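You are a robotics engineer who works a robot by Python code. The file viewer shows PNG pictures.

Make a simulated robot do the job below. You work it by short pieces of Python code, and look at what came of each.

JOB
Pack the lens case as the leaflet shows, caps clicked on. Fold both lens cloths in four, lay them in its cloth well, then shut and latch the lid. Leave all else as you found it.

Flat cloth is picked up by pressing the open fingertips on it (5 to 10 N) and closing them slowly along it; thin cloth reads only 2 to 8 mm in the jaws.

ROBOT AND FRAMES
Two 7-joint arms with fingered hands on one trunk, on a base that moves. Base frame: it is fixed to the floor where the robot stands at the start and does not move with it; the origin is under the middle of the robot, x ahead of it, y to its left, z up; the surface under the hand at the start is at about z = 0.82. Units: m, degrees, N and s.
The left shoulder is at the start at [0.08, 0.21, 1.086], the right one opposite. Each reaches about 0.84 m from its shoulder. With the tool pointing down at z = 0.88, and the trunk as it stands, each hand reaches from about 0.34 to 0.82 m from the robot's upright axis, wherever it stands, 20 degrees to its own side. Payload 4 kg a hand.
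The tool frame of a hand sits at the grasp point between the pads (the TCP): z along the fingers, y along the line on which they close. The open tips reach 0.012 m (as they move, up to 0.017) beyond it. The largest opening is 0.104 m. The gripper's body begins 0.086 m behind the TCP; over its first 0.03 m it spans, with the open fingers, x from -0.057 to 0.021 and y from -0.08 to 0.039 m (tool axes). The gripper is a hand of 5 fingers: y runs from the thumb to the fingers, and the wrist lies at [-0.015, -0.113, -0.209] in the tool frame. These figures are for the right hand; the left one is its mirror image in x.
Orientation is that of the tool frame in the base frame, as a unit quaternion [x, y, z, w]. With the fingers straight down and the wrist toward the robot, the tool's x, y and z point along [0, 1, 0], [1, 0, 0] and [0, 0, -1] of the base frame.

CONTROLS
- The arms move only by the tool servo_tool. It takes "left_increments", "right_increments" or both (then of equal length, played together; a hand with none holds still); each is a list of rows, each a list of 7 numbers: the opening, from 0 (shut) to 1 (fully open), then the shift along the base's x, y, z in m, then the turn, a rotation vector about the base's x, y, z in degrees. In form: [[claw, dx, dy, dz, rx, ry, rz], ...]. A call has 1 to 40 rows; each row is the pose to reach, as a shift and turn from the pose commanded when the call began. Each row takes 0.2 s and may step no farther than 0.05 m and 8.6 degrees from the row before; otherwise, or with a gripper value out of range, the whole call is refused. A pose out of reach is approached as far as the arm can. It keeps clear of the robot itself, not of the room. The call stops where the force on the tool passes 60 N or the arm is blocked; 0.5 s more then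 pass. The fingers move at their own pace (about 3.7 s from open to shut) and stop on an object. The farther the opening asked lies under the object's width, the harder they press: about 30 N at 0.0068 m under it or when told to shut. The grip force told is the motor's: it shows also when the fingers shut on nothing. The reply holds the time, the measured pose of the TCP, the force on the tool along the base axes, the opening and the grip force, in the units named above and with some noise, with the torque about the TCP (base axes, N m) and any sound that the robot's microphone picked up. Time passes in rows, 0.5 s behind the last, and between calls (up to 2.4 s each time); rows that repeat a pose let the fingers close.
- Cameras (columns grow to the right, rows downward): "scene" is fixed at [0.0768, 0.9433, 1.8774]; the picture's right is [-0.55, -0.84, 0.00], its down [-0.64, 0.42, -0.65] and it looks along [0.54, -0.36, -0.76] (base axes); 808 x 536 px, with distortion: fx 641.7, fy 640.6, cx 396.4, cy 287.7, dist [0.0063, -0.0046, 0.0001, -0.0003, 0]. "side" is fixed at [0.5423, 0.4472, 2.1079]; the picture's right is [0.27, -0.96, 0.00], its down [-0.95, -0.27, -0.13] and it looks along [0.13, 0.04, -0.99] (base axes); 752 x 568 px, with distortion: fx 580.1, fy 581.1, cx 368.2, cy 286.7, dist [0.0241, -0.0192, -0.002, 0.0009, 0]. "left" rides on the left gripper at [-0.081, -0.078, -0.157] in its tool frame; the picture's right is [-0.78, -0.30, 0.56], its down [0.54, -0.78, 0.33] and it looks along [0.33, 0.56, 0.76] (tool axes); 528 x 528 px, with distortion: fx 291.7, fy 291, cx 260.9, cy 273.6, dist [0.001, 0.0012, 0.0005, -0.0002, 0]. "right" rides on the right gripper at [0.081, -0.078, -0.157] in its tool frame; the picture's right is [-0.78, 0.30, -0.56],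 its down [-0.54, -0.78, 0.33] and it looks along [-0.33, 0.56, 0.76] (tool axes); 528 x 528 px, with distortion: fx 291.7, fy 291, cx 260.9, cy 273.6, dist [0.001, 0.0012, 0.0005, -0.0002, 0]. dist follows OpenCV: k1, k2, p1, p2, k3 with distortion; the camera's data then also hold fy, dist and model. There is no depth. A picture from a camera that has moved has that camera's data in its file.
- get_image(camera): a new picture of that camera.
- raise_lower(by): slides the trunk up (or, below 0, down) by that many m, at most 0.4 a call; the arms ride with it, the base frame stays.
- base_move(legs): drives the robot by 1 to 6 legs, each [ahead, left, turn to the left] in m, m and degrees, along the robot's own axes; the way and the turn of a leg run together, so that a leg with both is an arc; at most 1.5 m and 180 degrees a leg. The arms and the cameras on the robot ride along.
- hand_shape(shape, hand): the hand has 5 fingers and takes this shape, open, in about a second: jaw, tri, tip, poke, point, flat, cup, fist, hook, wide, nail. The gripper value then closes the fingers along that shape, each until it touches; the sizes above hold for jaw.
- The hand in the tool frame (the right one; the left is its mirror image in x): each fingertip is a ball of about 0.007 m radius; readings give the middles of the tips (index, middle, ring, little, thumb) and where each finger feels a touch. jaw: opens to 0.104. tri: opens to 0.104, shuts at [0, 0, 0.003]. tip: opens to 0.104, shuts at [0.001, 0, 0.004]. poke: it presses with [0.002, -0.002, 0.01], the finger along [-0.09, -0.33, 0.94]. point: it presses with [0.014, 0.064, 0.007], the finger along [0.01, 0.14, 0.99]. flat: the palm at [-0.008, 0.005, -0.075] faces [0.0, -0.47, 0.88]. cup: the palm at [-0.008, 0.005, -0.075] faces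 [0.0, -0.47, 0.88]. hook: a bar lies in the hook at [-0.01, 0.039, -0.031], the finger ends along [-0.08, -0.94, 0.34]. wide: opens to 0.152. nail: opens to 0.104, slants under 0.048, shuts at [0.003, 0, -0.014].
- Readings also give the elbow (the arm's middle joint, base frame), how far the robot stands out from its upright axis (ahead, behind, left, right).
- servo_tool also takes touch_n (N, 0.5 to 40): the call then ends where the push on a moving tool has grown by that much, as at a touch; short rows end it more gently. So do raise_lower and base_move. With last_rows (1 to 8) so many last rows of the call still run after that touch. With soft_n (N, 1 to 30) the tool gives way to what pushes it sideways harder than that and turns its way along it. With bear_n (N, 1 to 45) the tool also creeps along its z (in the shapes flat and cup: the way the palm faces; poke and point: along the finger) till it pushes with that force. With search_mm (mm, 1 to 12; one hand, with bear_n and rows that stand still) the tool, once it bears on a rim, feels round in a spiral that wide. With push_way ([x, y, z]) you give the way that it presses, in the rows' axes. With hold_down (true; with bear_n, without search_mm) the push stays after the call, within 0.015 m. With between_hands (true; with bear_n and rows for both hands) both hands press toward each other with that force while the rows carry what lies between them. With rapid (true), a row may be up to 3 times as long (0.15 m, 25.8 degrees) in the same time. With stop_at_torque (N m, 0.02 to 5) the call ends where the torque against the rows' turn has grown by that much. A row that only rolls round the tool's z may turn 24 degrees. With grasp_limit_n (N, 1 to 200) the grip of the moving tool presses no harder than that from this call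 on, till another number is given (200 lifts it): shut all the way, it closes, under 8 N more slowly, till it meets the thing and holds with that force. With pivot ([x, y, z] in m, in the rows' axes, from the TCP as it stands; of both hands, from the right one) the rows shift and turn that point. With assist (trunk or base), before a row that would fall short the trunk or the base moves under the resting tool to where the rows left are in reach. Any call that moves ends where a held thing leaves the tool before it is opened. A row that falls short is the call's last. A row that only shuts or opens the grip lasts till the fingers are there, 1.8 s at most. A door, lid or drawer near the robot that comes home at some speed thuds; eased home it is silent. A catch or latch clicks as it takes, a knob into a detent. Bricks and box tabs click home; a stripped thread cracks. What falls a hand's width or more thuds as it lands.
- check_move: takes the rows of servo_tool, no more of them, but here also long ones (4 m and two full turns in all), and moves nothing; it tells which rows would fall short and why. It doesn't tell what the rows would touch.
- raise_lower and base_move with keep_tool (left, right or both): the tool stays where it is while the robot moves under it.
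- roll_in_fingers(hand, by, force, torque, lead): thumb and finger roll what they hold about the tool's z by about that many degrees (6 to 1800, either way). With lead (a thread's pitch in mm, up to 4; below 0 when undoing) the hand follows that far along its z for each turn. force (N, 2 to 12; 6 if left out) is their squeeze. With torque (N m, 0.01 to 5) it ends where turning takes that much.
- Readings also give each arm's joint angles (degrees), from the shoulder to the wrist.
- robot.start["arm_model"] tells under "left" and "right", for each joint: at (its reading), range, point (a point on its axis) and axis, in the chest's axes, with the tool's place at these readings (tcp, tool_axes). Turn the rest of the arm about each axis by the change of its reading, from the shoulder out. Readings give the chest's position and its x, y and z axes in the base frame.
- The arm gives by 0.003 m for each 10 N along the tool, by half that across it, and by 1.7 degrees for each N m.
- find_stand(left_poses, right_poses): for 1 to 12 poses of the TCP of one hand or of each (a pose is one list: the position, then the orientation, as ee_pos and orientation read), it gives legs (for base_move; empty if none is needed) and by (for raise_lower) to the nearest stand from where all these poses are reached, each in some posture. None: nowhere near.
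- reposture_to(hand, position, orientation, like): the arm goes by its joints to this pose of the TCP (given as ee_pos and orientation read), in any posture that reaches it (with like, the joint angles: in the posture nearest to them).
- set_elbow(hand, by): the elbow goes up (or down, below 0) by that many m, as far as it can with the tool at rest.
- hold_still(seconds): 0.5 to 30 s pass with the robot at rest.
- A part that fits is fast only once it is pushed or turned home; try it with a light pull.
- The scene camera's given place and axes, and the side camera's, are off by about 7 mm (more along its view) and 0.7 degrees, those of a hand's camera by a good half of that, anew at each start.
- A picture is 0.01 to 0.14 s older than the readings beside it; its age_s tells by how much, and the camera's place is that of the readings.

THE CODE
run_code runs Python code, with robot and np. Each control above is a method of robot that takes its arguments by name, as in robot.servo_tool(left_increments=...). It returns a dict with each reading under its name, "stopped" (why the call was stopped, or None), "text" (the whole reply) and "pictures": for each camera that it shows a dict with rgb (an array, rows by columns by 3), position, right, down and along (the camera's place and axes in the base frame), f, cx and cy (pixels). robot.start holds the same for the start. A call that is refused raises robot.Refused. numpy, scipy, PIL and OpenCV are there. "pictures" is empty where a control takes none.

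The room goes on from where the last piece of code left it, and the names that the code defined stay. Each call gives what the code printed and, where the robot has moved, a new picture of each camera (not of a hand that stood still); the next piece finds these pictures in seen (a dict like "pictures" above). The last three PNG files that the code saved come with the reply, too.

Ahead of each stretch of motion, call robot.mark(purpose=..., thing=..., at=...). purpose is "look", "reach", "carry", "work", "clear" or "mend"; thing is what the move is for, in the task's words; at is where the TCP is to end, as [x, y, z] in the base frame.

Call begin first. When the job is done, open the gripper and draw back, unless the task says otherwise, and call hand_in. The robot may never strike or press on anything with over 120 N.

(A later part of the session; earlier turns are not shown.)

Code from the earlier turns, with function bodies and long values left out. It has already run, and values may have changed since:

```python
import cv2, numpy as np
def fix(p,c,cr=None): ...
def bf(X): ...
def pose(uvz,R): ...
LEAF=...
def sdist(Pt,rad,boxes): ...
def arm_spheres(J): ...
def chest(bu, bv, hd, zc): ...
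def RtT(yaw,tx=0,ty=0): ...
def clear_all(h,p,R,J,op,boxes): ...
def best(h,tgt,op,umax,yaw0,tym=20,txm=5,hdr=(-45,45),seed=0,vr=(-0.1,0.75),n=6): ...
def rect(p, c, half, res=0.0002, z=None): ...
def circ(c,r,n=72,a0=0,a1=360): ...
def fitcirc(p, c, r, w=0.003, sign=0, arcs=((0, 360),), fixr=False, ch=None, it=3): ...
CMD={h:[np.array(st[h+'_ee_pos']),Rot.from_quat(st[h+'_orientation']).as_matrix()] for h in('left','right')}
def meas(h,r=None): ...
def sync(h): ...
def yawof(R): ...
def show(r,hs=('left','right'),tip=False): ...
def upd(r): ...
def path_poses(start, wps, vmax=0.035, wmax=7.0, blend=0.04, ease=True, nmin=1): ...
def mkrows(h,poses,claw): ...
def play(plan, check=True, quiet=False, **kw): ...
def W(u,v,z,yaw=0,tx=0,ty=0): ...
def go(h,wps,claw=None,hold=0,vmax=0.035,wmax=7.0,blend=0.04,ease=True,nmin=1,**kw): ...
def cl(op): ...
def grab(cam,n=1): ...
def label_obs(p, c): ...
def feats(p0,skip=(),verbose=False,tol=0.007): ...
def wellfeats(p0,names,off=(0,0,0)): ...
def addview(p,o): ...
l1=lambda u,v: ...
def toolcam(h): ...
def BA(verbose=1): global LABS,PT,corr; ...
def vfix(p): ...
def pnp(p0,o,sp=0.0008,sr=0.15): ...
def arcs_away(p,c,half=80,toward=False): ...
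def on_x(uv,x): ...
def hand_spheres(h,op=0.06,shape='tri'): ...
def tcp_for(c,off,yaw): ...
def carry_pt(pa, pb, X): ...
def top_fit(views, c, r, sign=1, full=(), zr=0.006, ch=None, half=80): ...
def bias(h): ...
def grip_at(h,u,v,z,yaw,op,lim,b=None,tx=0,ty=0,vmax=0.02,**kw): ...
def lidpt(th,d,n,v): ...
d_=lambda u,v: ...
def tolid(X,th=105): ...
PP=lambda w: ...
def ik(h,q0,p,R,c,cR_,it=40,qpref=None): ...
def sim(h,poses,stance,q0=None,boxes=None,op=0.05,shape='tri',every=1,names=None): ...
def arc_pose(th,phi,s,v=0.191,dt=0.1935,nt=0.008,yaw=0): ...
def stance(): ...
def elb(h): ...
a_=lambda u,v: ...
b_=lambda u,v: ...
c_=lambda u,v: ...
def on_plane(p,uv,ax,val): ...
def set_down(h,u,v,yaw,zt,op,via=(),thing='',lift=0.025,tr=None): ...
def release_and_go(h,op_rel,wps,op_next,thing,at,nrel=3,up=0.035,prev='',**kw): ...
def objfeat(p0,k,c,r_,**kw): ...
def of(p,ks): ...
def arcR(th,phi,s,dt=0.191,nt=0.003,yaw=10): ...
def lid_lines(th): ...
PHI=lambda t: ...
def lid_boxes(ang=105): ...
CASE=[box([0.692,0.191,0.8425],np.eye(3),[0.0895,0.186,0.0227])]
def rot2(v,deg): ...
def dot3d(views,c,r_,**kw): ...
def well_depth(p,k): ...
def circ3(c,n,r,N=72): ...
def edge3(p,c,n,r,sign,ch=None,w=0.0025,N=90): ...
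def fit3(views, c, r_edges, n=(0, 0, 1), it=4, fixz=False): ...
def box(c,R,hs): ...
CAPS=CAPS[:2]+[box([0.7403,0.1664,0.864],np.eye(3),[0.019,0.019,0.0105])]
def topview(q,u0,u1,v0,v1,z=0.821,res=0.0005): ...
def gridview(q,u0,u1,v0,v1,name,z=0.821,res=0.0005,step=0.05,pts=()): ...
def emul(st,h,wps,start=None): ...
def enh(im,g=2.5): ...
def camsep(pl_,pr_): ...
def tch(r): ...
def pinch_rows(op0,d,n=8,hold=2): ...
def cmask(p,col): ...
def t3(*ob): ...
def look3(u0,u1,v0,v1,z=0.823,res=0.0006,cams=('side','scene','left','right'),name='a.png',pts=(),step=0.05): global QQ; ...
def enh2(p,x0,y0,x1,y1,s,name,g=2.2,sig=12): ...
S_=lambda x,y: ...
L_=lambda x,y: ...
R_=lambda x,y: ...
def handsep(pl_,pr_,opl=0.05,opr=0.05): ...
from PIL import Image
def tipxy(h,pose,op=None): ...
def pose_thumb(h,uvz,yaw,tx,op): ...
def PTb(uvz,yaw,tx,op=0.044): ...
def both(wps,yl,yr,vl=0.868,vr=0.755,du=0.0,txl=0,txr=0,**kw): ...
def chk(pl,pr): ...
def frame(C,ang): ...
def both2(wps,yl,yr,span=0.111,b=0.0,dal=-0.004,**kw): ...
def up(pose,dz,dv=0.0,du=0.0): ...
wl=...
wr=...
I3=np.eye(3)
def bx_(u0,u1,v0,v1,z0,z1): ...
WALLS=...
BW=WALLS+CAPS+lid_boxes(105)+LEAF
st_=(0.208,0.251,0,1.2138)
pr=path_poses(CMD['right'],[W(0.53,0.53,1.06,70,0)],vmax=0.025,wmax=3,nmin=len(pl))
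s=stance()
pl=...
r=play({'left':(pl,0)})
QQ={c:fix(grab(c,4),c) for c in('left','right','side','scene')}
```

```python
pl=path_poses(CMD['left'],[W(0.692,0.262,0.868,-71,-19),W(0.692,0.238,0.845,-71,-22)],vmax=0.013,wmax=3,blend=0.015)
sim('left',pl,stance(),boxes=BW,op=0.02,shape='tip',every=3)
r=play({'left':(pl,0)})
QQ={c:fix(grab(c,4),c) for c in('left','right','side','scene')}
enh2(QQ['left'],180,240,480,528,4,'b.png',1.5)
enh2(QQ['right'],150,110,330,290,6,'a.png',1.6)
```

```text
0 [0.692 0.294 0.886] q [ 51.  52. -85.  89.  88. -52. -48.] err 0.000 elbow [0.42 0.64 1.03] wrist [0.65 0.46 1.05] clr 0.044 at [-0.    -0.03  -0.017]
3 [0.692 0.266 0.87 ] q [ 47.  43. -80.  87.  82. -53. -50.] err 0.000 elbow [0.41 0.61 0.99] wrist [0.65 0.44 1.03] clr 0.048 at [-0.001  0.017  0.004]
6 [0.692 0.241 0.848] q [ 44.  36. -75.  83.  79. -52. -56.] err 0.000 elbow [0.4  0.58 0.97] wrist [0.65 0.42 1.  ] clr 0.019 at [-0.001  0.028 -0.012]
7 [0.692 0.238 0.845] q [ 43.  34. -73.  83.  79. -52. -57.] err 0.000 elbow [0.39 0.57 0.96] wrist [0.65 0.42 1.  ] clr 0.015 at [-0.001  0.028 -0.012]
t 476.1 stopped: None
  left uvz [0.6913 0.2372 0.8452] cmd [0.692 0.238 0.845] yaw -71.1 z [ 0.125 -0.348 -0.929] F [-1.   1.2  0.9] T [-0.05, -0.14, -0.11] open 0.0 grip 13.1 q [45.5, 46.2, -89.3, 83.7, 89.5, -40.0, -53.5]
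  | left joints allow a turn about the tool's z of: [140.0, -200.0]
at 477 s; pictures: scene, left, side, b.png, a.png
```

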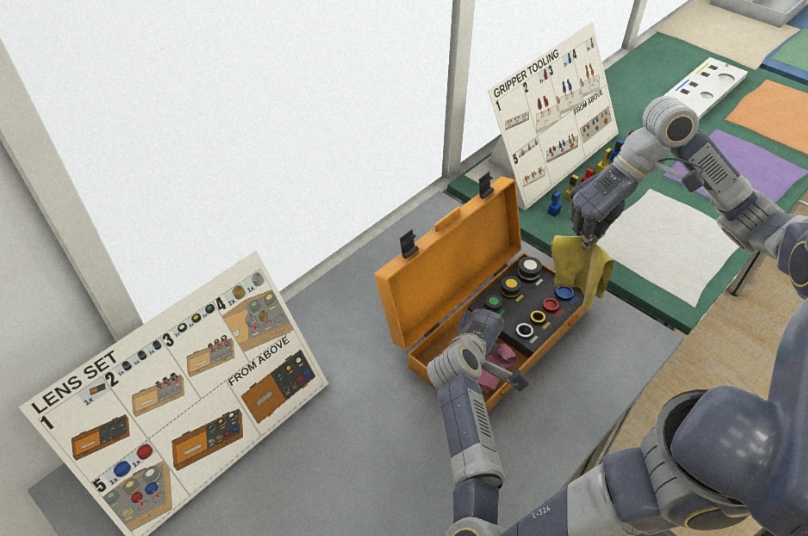

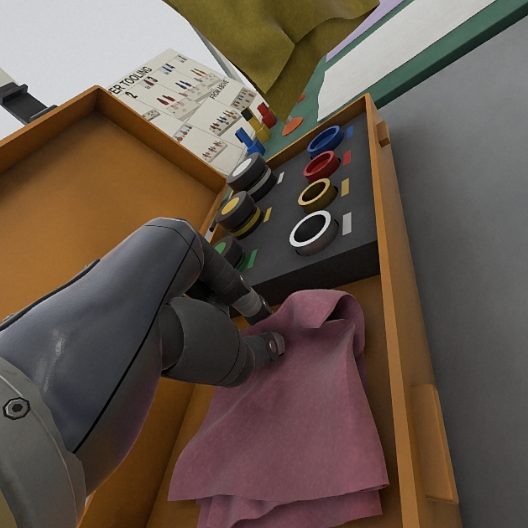

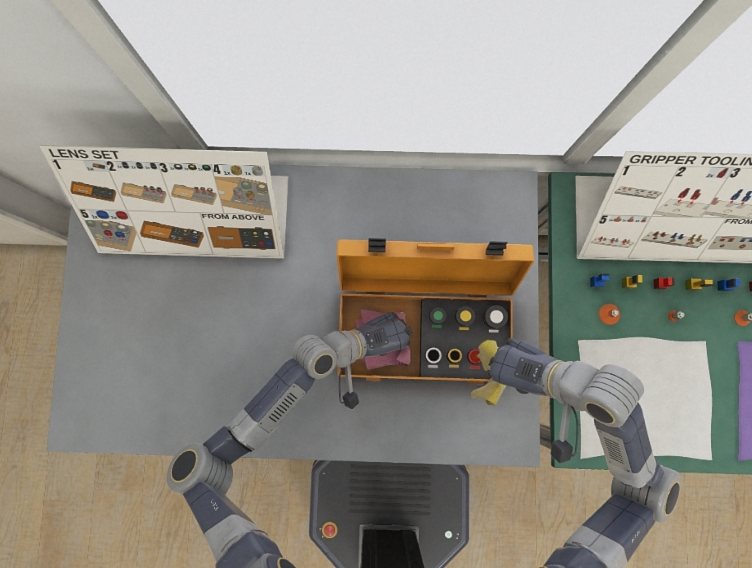

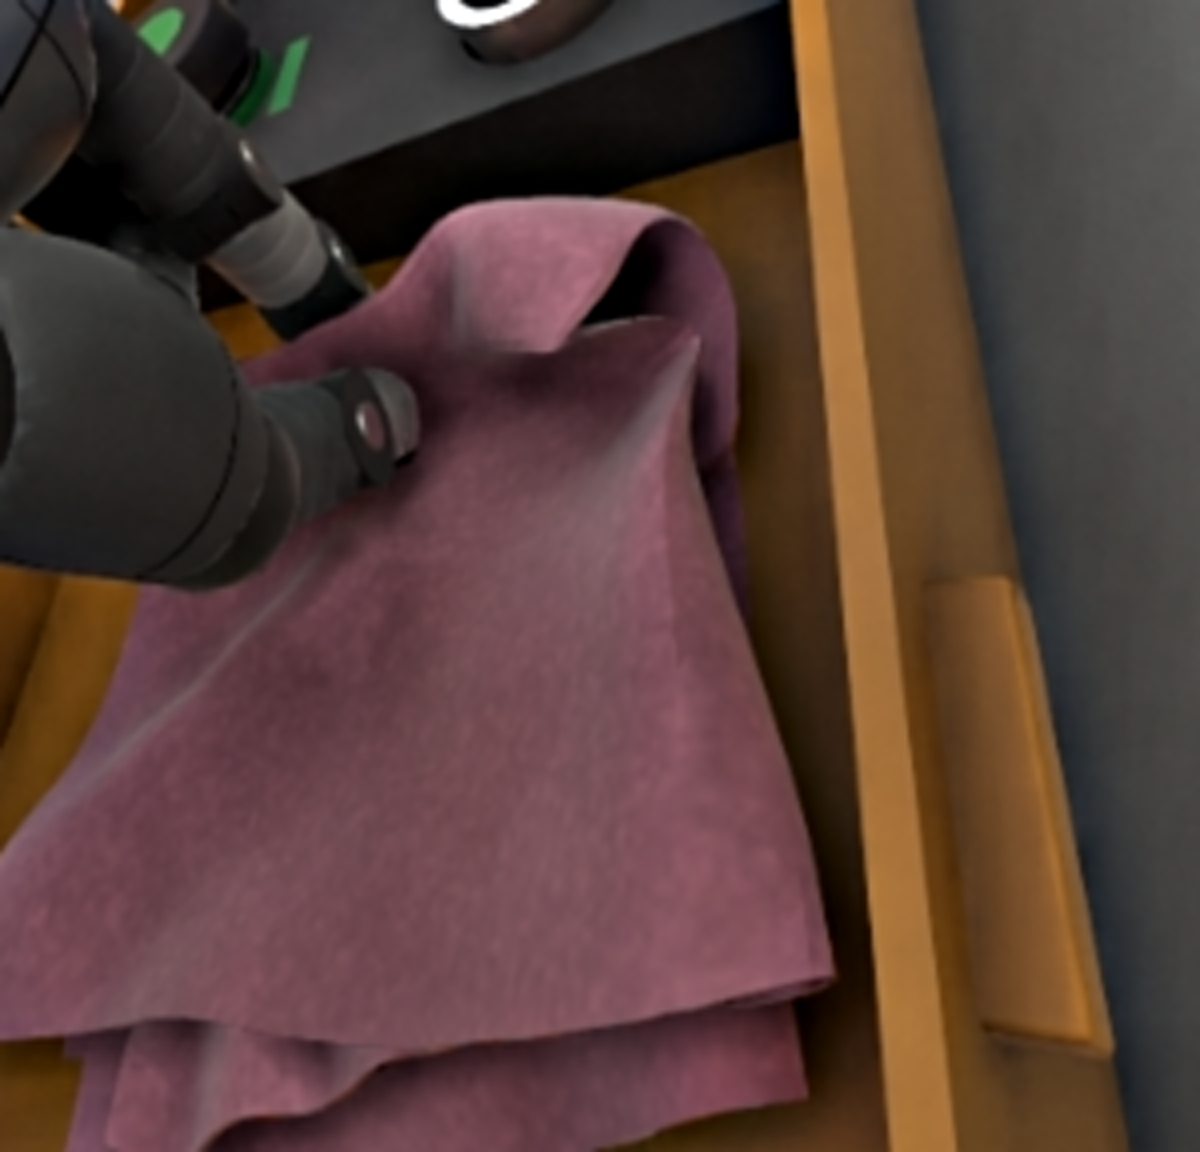

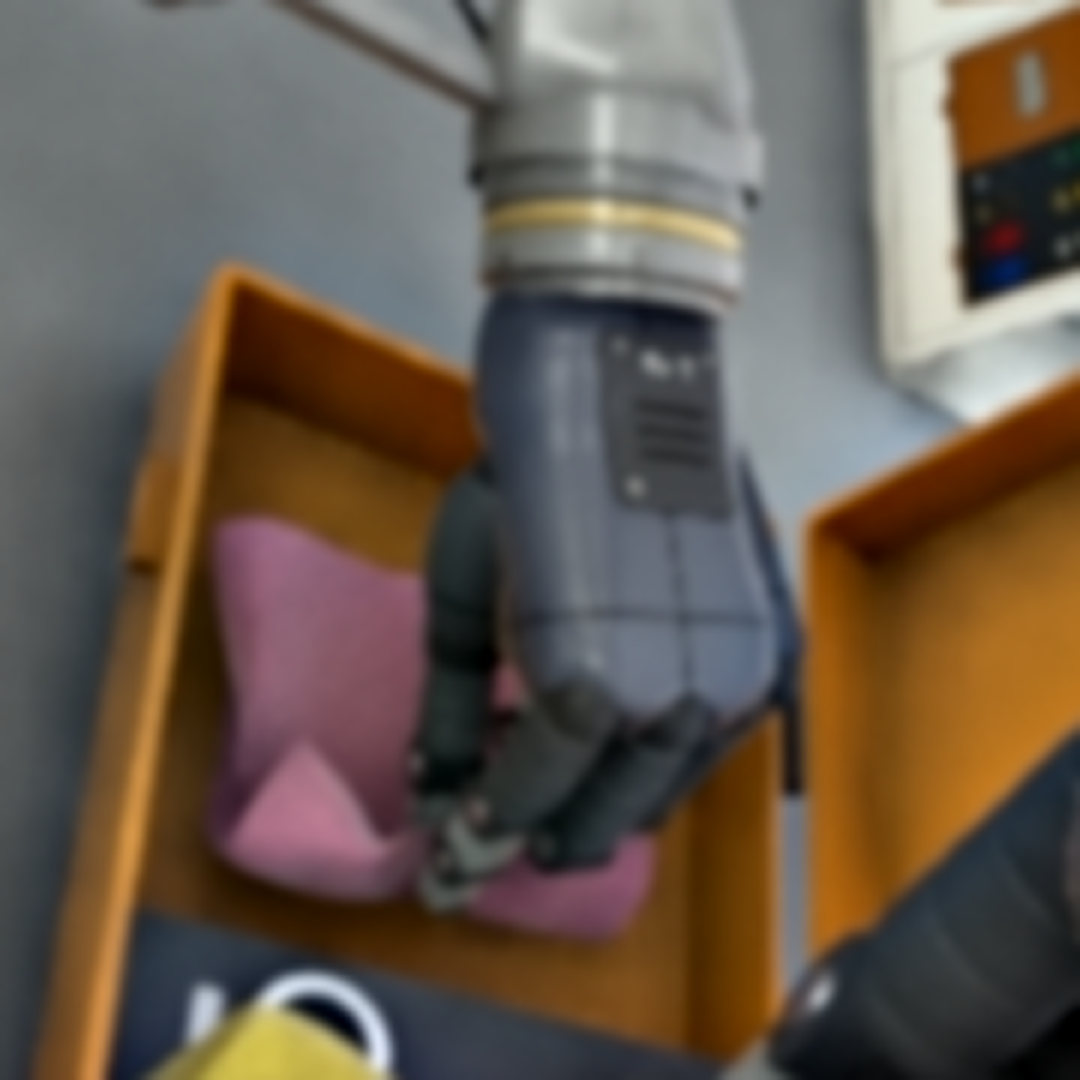

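```python
robot.mark(purpose='clear',thing='pink lens cloth',at=[float(x) for x in bf([0.692,0.236,0.89])])
p0=tuple(CMD['left'])
ps=[p0]*3+[up(p0,0.005),up(p0,0.014,-0.002),up(p0,0.026,-0.008),up(p0,0.038,-0.012),up(p0,0.046,-0.012)]
sim('left',ps[3:],stance(),boxes=BW,op=0.022,shape='tip')
r=play({'left':(ps,cl(0.022))})
QQ={c:fix(grab(c,4),c) for c in('left','right','side','scene')}
enh2(QQ['left'],180,240,480,528,4,'b.png',1.5)
enh2(QQ['right'],150,110,330,290,6,'a.png',1.6)
```

```text
0 [0.692 0.238 0.85 ] q [ 45.  44. -86.  83.  88. -43. -54.] err 0.000 elbow [0.42 0.61 1.  ] wrist [0.65 0.42 1.  ] clr 0.017 at [-0.001  0.029 -0.012]
1 [0.692 0.236 0.859] q [ 45.  43. -83.  84.  85. -46. -52.] err 0.000 elbow [0.41 0.6  0.99] wrist [0.65 0.41 1.01] clr 0.016 at [-0.001  0.018  0.004]
2 [0.692 0.23  0.871] q [ 43.  42. -80.  86.  83. -47. -49.] err 0.000 elbow [0.42 0.6  0.99] wrist [0.65 0.41 1.02] clr 0.016 at [-0.001  0.018  0.004]
3 [0.692 0.226 0.883] q [ 42.  42. -78.  87.  80. -49. -47.] err 0.000 elbow [0.42 0.6  0.99] wrist [0.65 0.4  1.03] clr 0.024 at [-0.001  0.018  0.004]
4 [0.692 0.226 0.891] q [ 42.  42. -76.  88.  79. -51. -46.] err 0.000 elbow [0.42 0.59 0.99] wrist [0.65 0.4  1.04] clr 0.032 at [-0.001  0.018  0.004]
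t 479.2 stopped: None
  left uvz [0.6913 0.225  0.8914] cmd [0.692 0.226 0.891] yaw -70.8 z [ 0.12  -0.354 -0.927] F [-1.4  0.9 -1.2] T [-0.22, -0.34, 0.12] open 0.0232 grip 0.0 q [43.3, 50.8, -86.8, 88.9, 86.3, -41.6, -42.7]
  | left joints allow a turn about the tool's z of: [150.0, -190.0]
at 479 s; pictures: scene, left, side, b.png, a.png
```

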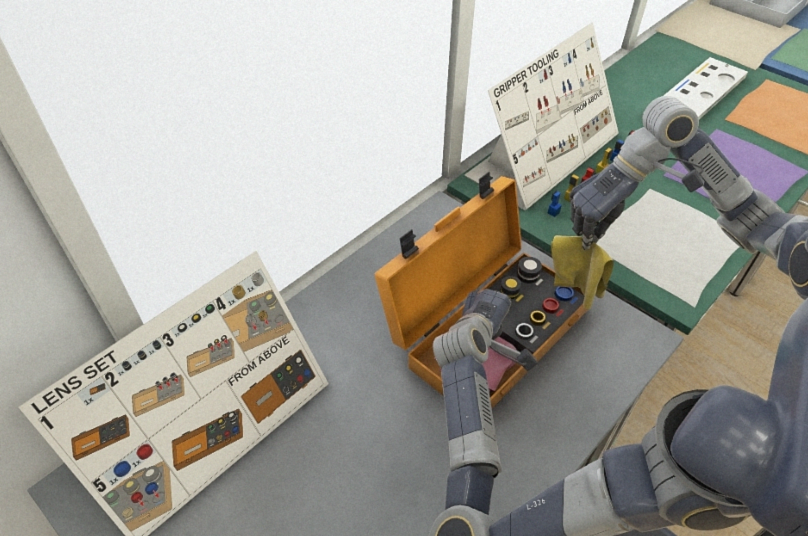

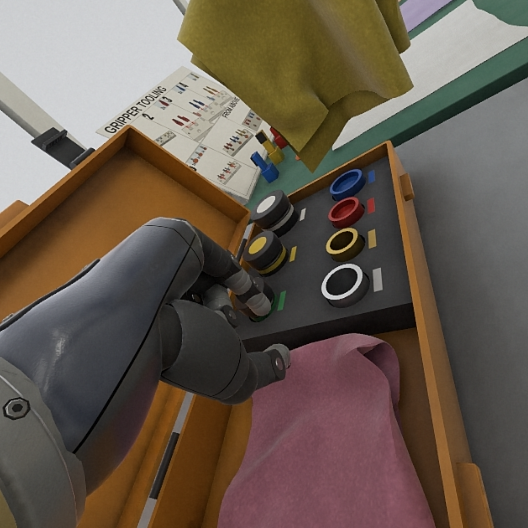

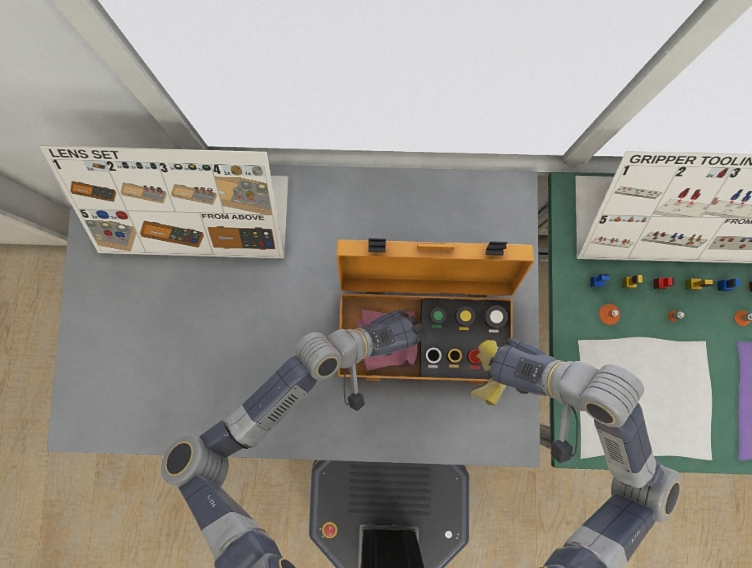

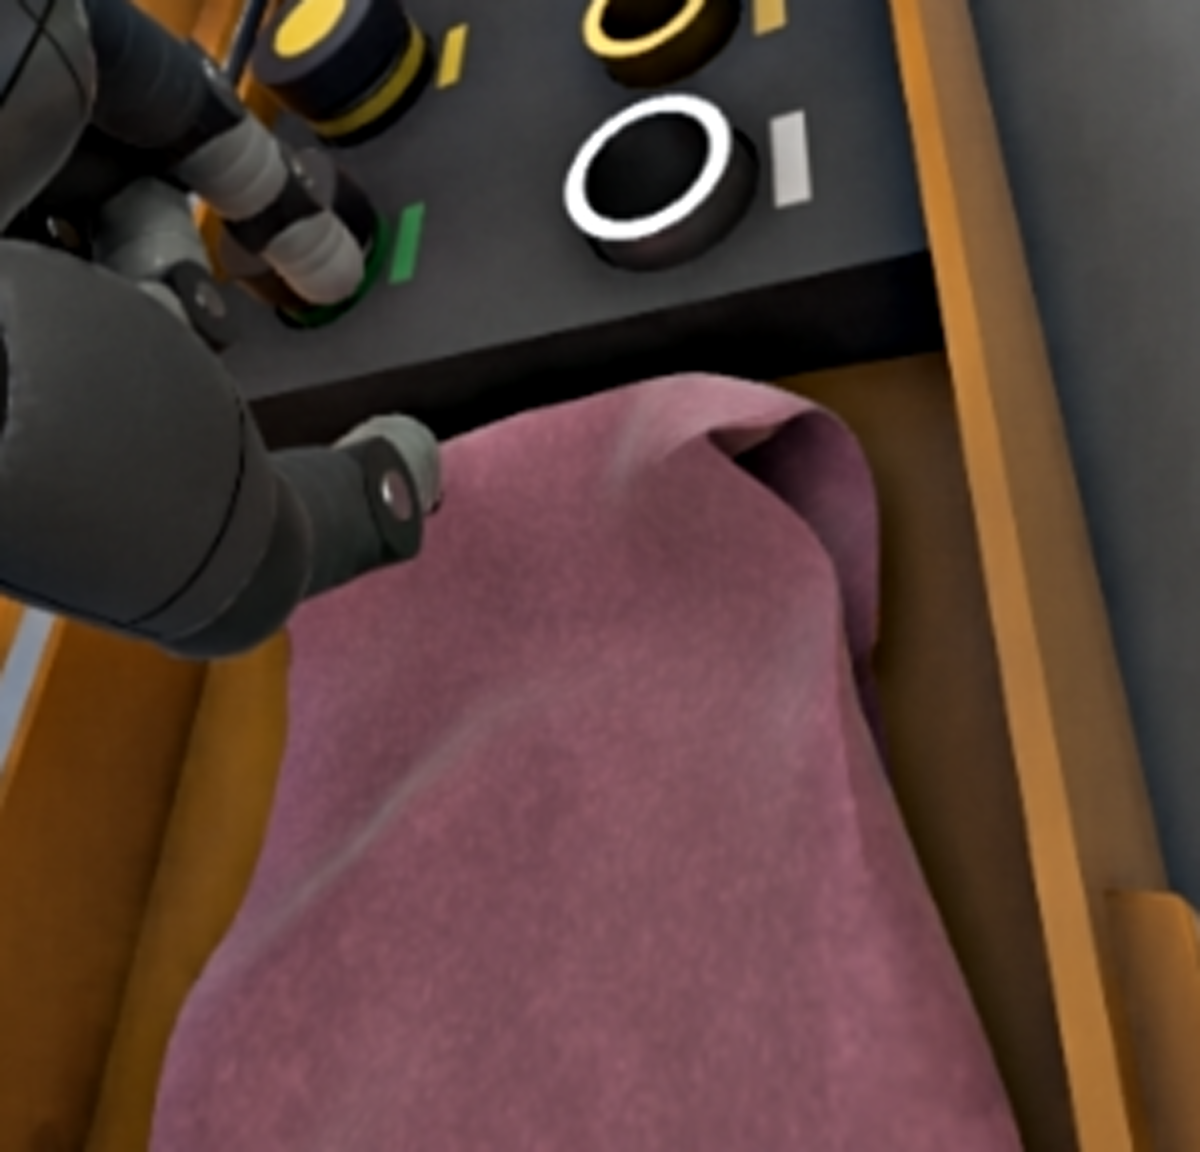

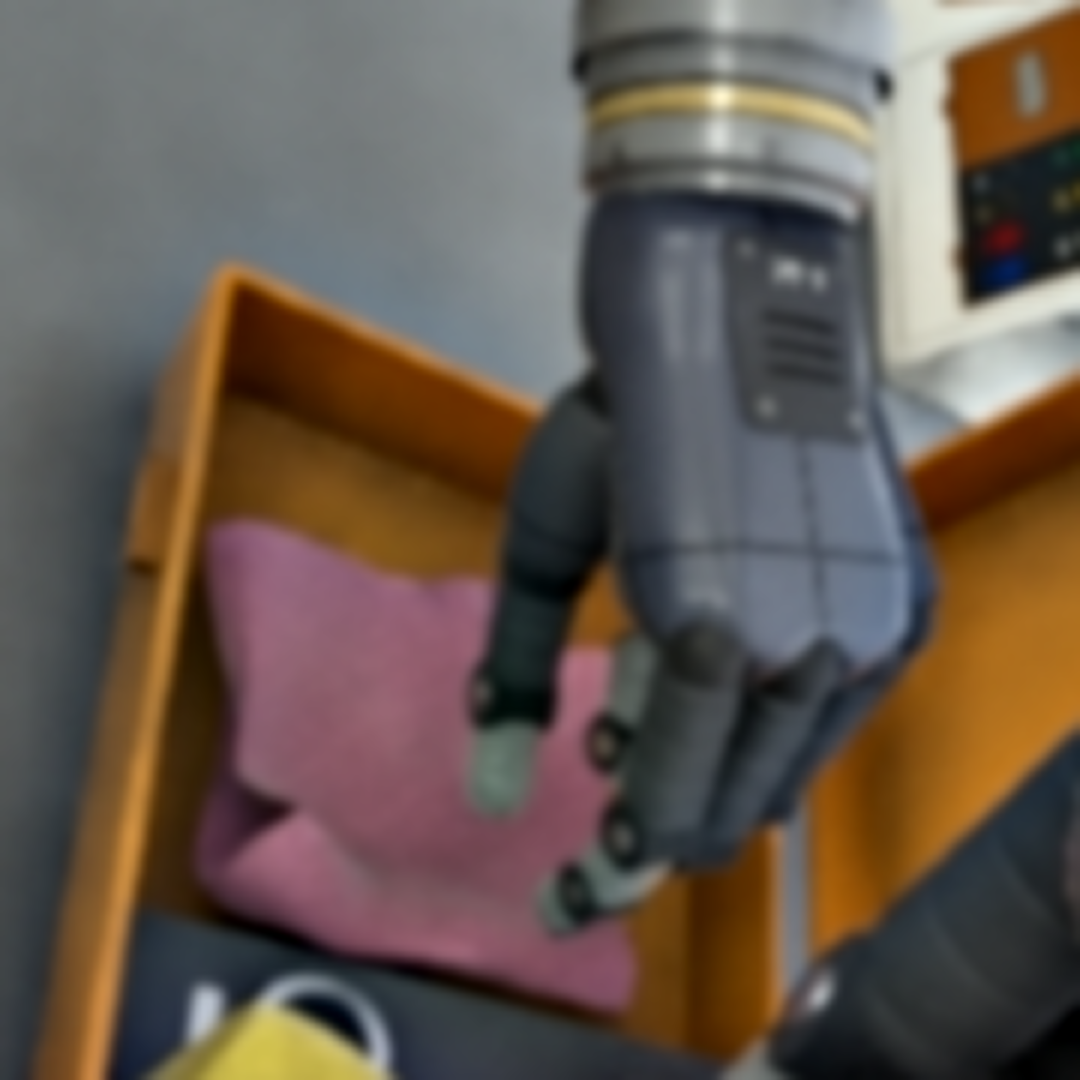

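```python
robot.mark(purpose='clear',thing='pink lens cloth',at=[float(x) for x in bf([0.66,0.49,0.96])])
pl=path_poses(CMD['left'],[W(0.685,0.27,0.94,-71,-18),W(0.66,0.49,0.96,-65,-15)],vmax=0.035,wmax=4,blend=0.03)
r=play({'left':(pl,None)})
QQ={c:fix(grab(c,5),c) for c in('left','right','side','scene')}
ims=[gridview(QQ[c],0.59,0.80,0.17,0.39,None,z=0.832,res=0.0004,step=0.02) for c in('side','scene','left','right')]
Image.fromarray(np.concatenate([np.concatenate(ims[:2],1),np.concatenate(ims[2:],1)],0)).save('c.png')
```

```text
t 482.1 stopped: None
  left uvz [0.6598 0.4888 0.9603] cmd [0.66 0.49 0.96] yaw -64.9 z [ 0.109 -0.235 -0.966] F [-1.3 -0.5  0.2] T [0.17, -0.41, 0.05] open 0.0232 grip 0.0 q [78.7, 62.0, -79.6, 93.8, 105.2, -70.8, -58.3]
  | left joints allow a turn about the tool's z of: [140.0, -190.0]
at 482 s; pictures: scene, left, side, c.png
```

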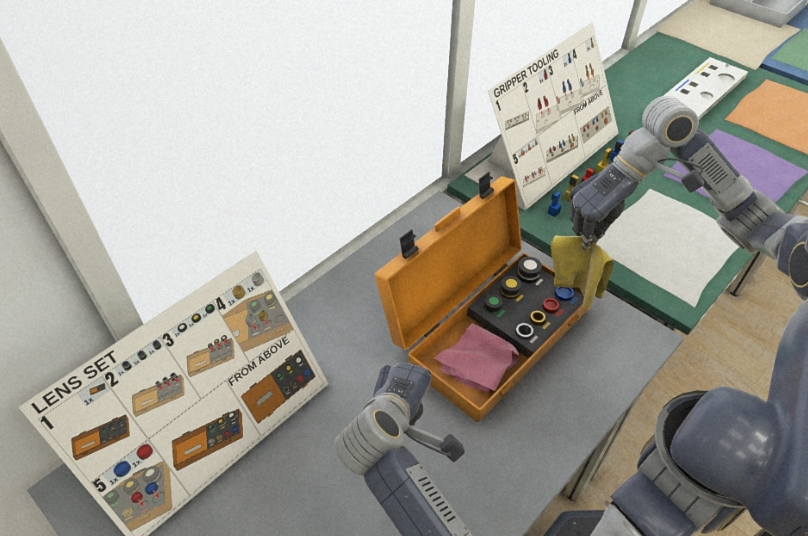

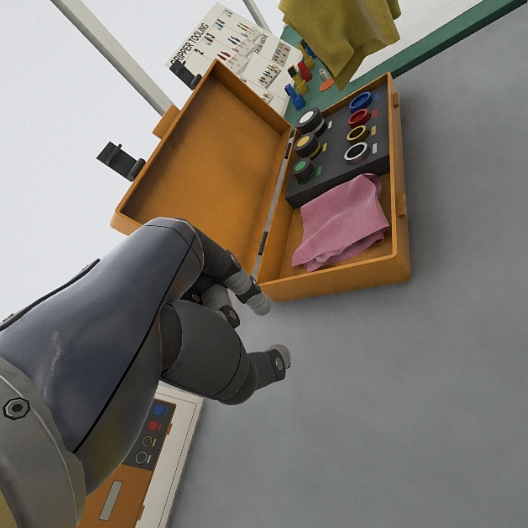

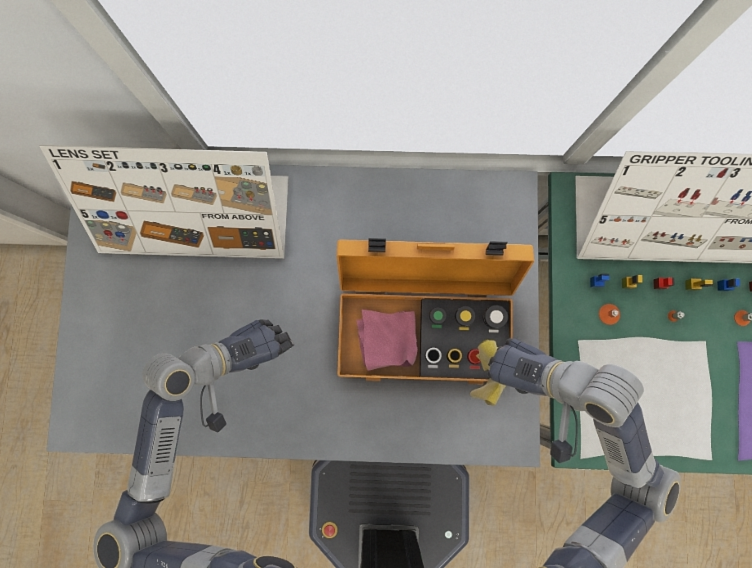

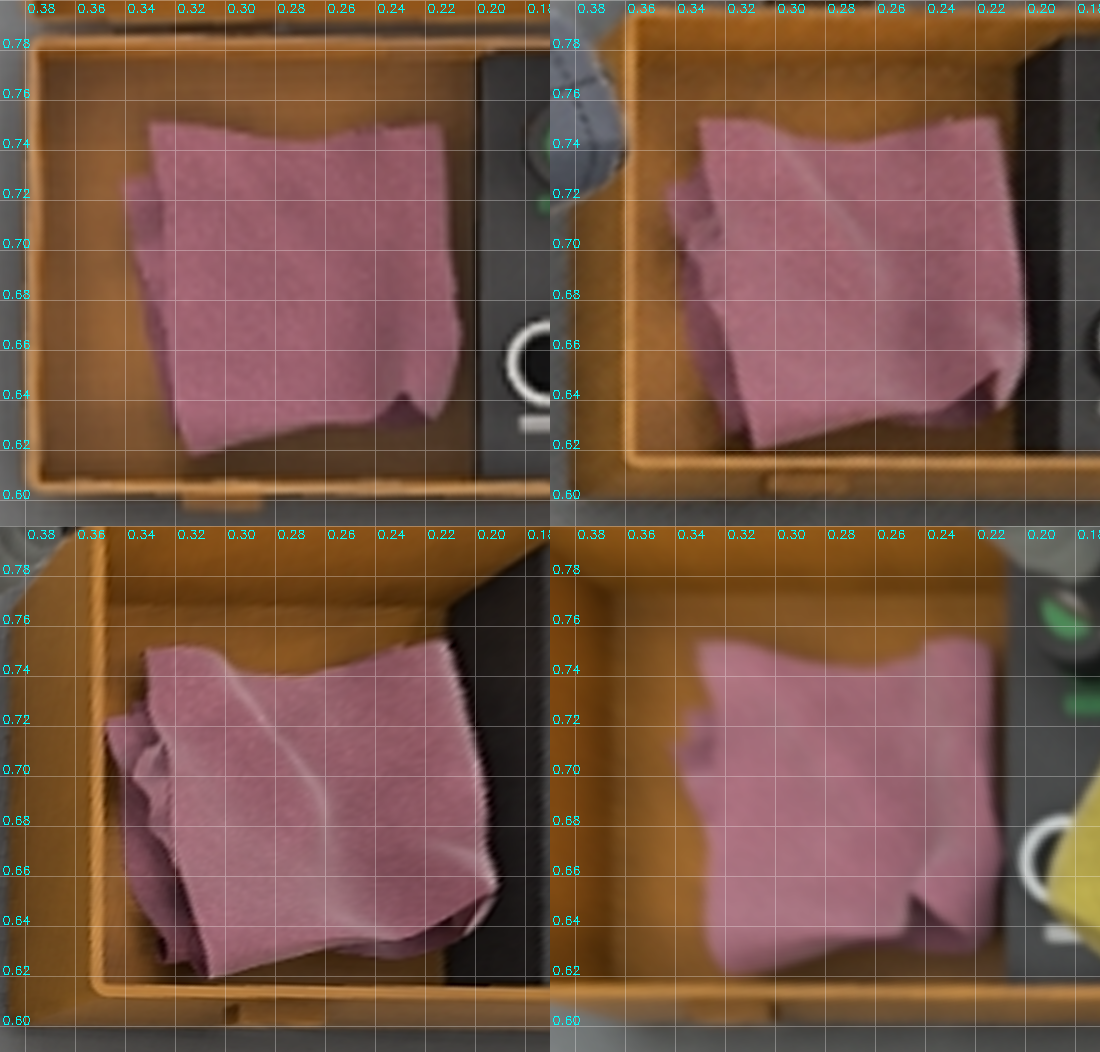

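```python
robot.mark(purpose='carry',thing='yellow lens cloth',at=[float(x) for x in bf([0.748,0.295,0.858])])
p1=path_poses(CMD['right'],[W(0.565,0.19,1.045,22,0),W(0.545,0.295,1.0,-15,-3),W(0.565,0.295,0.97,-15,-6)],vmax=0.03,wmax=7,blend=0.04)
p2=path_poses(p1[-1],[W(0.605,0.295,0.938,-15,-10),W(0.65,0.295,0.912,-15,-16),W(0.695,0.295,0.897,-15,-22)],vmax=0.016,wmax=3,blend=0.02)
pr=p1+p2
print(len(pr),handsep([tuple(CMD['left'])],pr,0.02,0),camsep([tuple(CMD['left'])],pr))
sim('right',pr,stance(),boxes=BW,op=0.0,shape='tip',every=4)
r=play({'right':(pr,0)})
QQ={c:fix(grab(c,4),c) for c in('left','right','side','scene')}
Image.fromarray(np.hstack([QQ['left']['rgb'],QQ['right']['rgb']])).resize((1900,950),Image.LANCZOS).save('b.png')
print(r['right_elbow'] if 'right_elbow' in r else '')
```

```text
26 0.06197463768037431 0.16127401258116078
0 [0.62  0.082 1.056] q [ 55.  67. -59. 108.  90. -91. -20.] err 0.000 elbow [ 0.42 -0.2   1.09] wrist [ 0.59 -0.03  1.27] clr 0.163 at [-0.04   0.022 -0.035]
4 [0.587 0.146 1.049] q [ 52.  83. -73. 126.  74. -77.  32.] err 0.000 elbow [ 0.45 -0.22  1.17] wrist [0.51 0.06 1.26] clr 0.173 at [0.001 0.007 0.004]
8 [0.56  0.215 1.034] q [ 24.  97. -85. 128.  61. -91.  91.] err 0.000 elbow [ 0.54 -0.11  1.24] wrist [0.45 0.17 1.24] clr 0.162 at [0.001 0.007 0.004]
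12 [0.55  0.288 0.998] q [  -8.  101. -101.  111.   67. -102.  130.] err 0.000 elbow [0.57 0.05 1.28] wrist [0.42 0.3  1.2 ] clr 0.130 at [0.001 0.007 0.004]
16 [0.582 0.295 0.956] q [ -11.   95. -108.  104.   57. -101.  131.] err 0.000 elbow [0.58 0.07 1.24] wrist [0.44 0.32 1.15] clr 0.082 at [0.001 0.007 0.004]
20 [0.632 0.295 0.922] q [  -9.   85. -109.   97.   41. -101.  125.] err 0.000 elbow [0.58 0.06 1.19] wrist [0.47 0.32 1.1 ] clr 0.048 at [ 0.    -0.008  0.003]
24 [0.689 0.295 0.899] q [  -7.   72. -105.   87.   20. -100.  115.] err 0.000 elbow [0.57 0.04 1.13] wrist [0.51 0.33 1.05] clr 0.059 at [ 0.    -0.023 -0.017]
25 [0.695 0.295 0.897] q [  -6.   69. -102.   86.   15. -101.  112.] err 0.000 elbow [0.56 0.04 1.11] wrist [0.51 0.33 1.05] clr 0.063 at [ 0.    -0.023 -0.017]
t 487.8 stopped: None
  right uvz [0.6948 0.2945 0.8968] cmd [0.695 0.295 0.897] yaw -15.1 z [ 0.365 -0.097 -0.926] F [-0.4 -0.5 -2. ] T [0.01, -0.25, 0.3] open 0.0 grip 12.0 q [-12.5, 86.1, -121.0, 86.6, 36.5, -93.1, 129.6]
  | right joints allow a turn about the tool's z of: [80.0, -90.0]
[0.542, 0.215, 1.203]
at 488 s; pictures: scene, right, side, b.png
```

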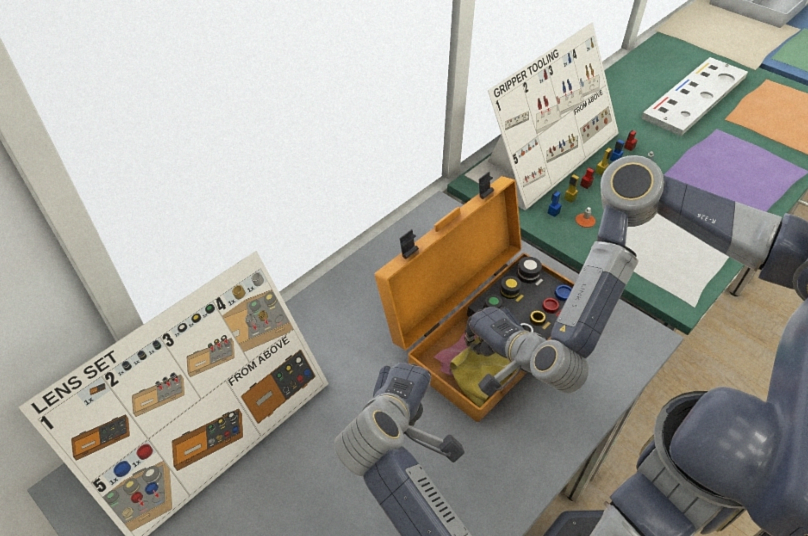

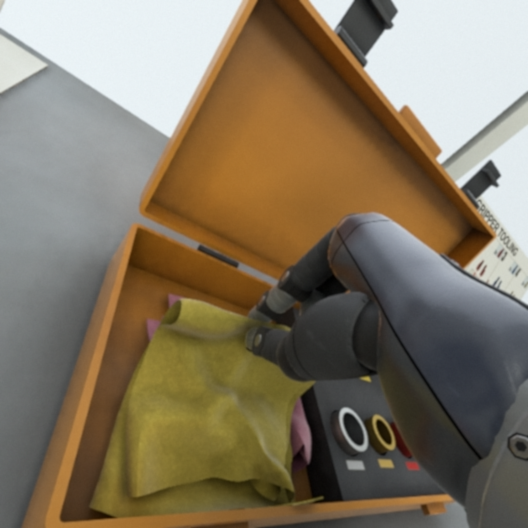

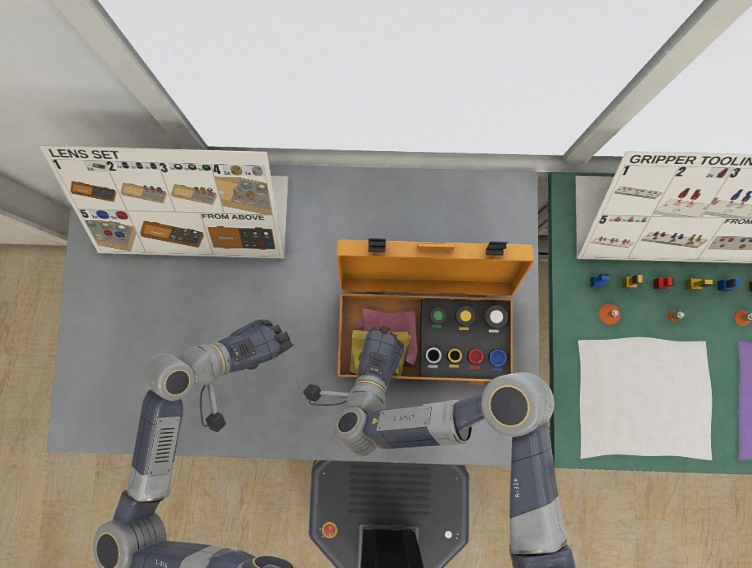

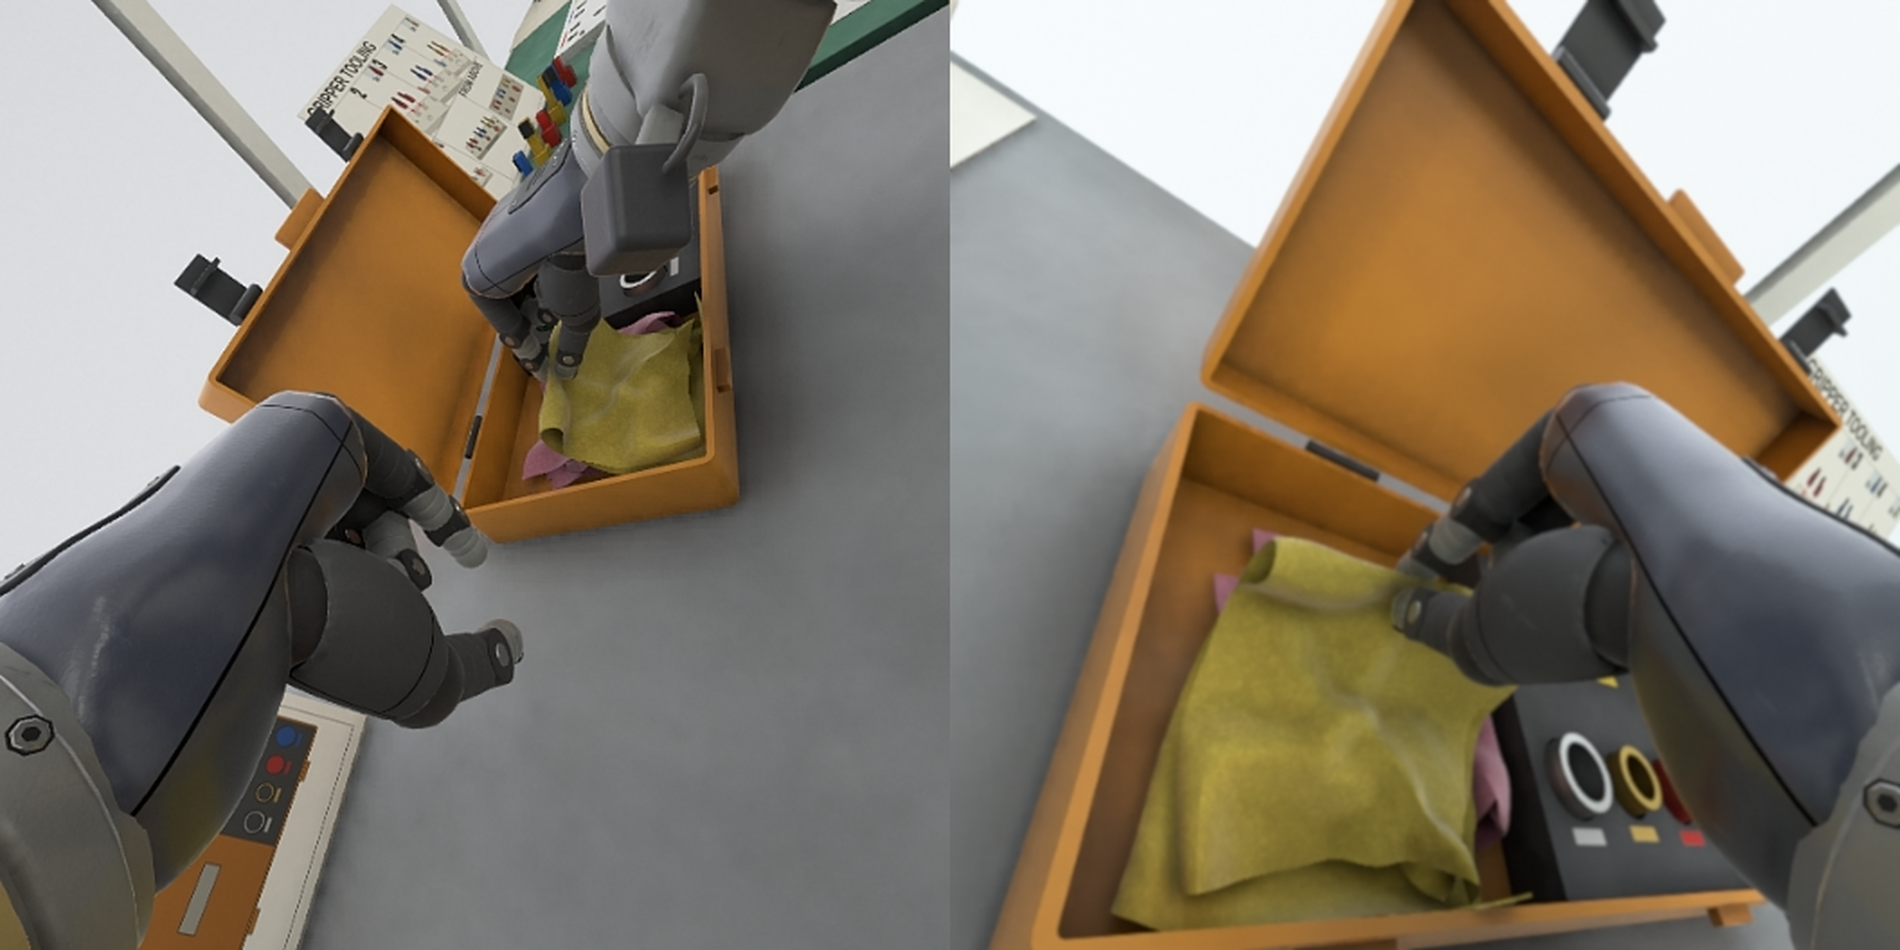

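```python
pr=path_poses(CMD['right'],[W(0.733,0.295,0.888,-15,-26),W(0.750,0.295,0.860,-15,-29)],vmax=0.012,wmax=3,blend=0.015)
sim('right',pr,stance(),boxes=BW,op=0.0,shape='tip',every=3); sim('right',pr[-1:],stance(),boxes=BW,op=0.016,shape='tip')
r=play({'right':(pr,0)})
QQ={c:fix(grab(c,4),c) for c in('left','right','side','scene')}
enh2(QQ['left'],250,150,420,300,7,'a.png',1.5)
enh2(QQ['right'],30,250,360,528,4,'b.png',1.5)
```

```text
0 [0.699 0.295 0.896] q [  -9.   79. -114.   85.   28.  -96.  123.] err 0.000 elbow [0.58 0.06 1.17] wrist [0.52 0.33 1.05] clr 0.064 at [ 0.002 -0.037 -0.06 ]
3 [0.729 0.295 0.887] q [  -6.   65. -100.   79.    7.  -96.  109.] err 0.000 elbow [0.56 0.04 1.09] wrist [0.54 0.33 1.03] clr 0.038 at [0.001 0.007 0.004]
6 [0.748 0.295 0.864] q [ -6.  52. -88.  72. -12. -91. 101.] err 0.000 elbow [0.52 0.04 1.03] wrist [0.55 0.33 0.99] clr 0.014 at [0.001 0.007 0.004]
7 [0.75  0.295 0.86 ] q [ -7.  48. -83.  71. -17. -90.  98.] err 0.000 elbow [0.5  0.04 1.01] wrist [0.55 0.33 0.99] clr 0.012 at [0.001 0.007 0.004]
0 [0.75  0.295 0.86 ] q [ -11.   72. -115.   71.   17.  -90.  122.] err 0.000 elbow [0.57 0.07 1.13] wrist [0.55 0.33 0.99] clr 0.005 at [0.001 0.015 0.004]
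t 489.9 stopped: None
  right uvz [0.7498 0.2938 0.8593] cmd [0.75  0.295 0.86 ] yaw -15.1 z [ 0.472 -0.131 -0.872] F [-0.9 -0.7 -2.3] T [0.01, -0.38, 0.27] open 0.0 grip 12.1 q [-15.9, 80.4, -126.9, 72.3, 29.6, -87.2, 130.5]
  | right joints allow a turn about the tool's z of: [70.0, -90.0]
at 490 s; pictures: scene, right, side, a.png, b.png
```

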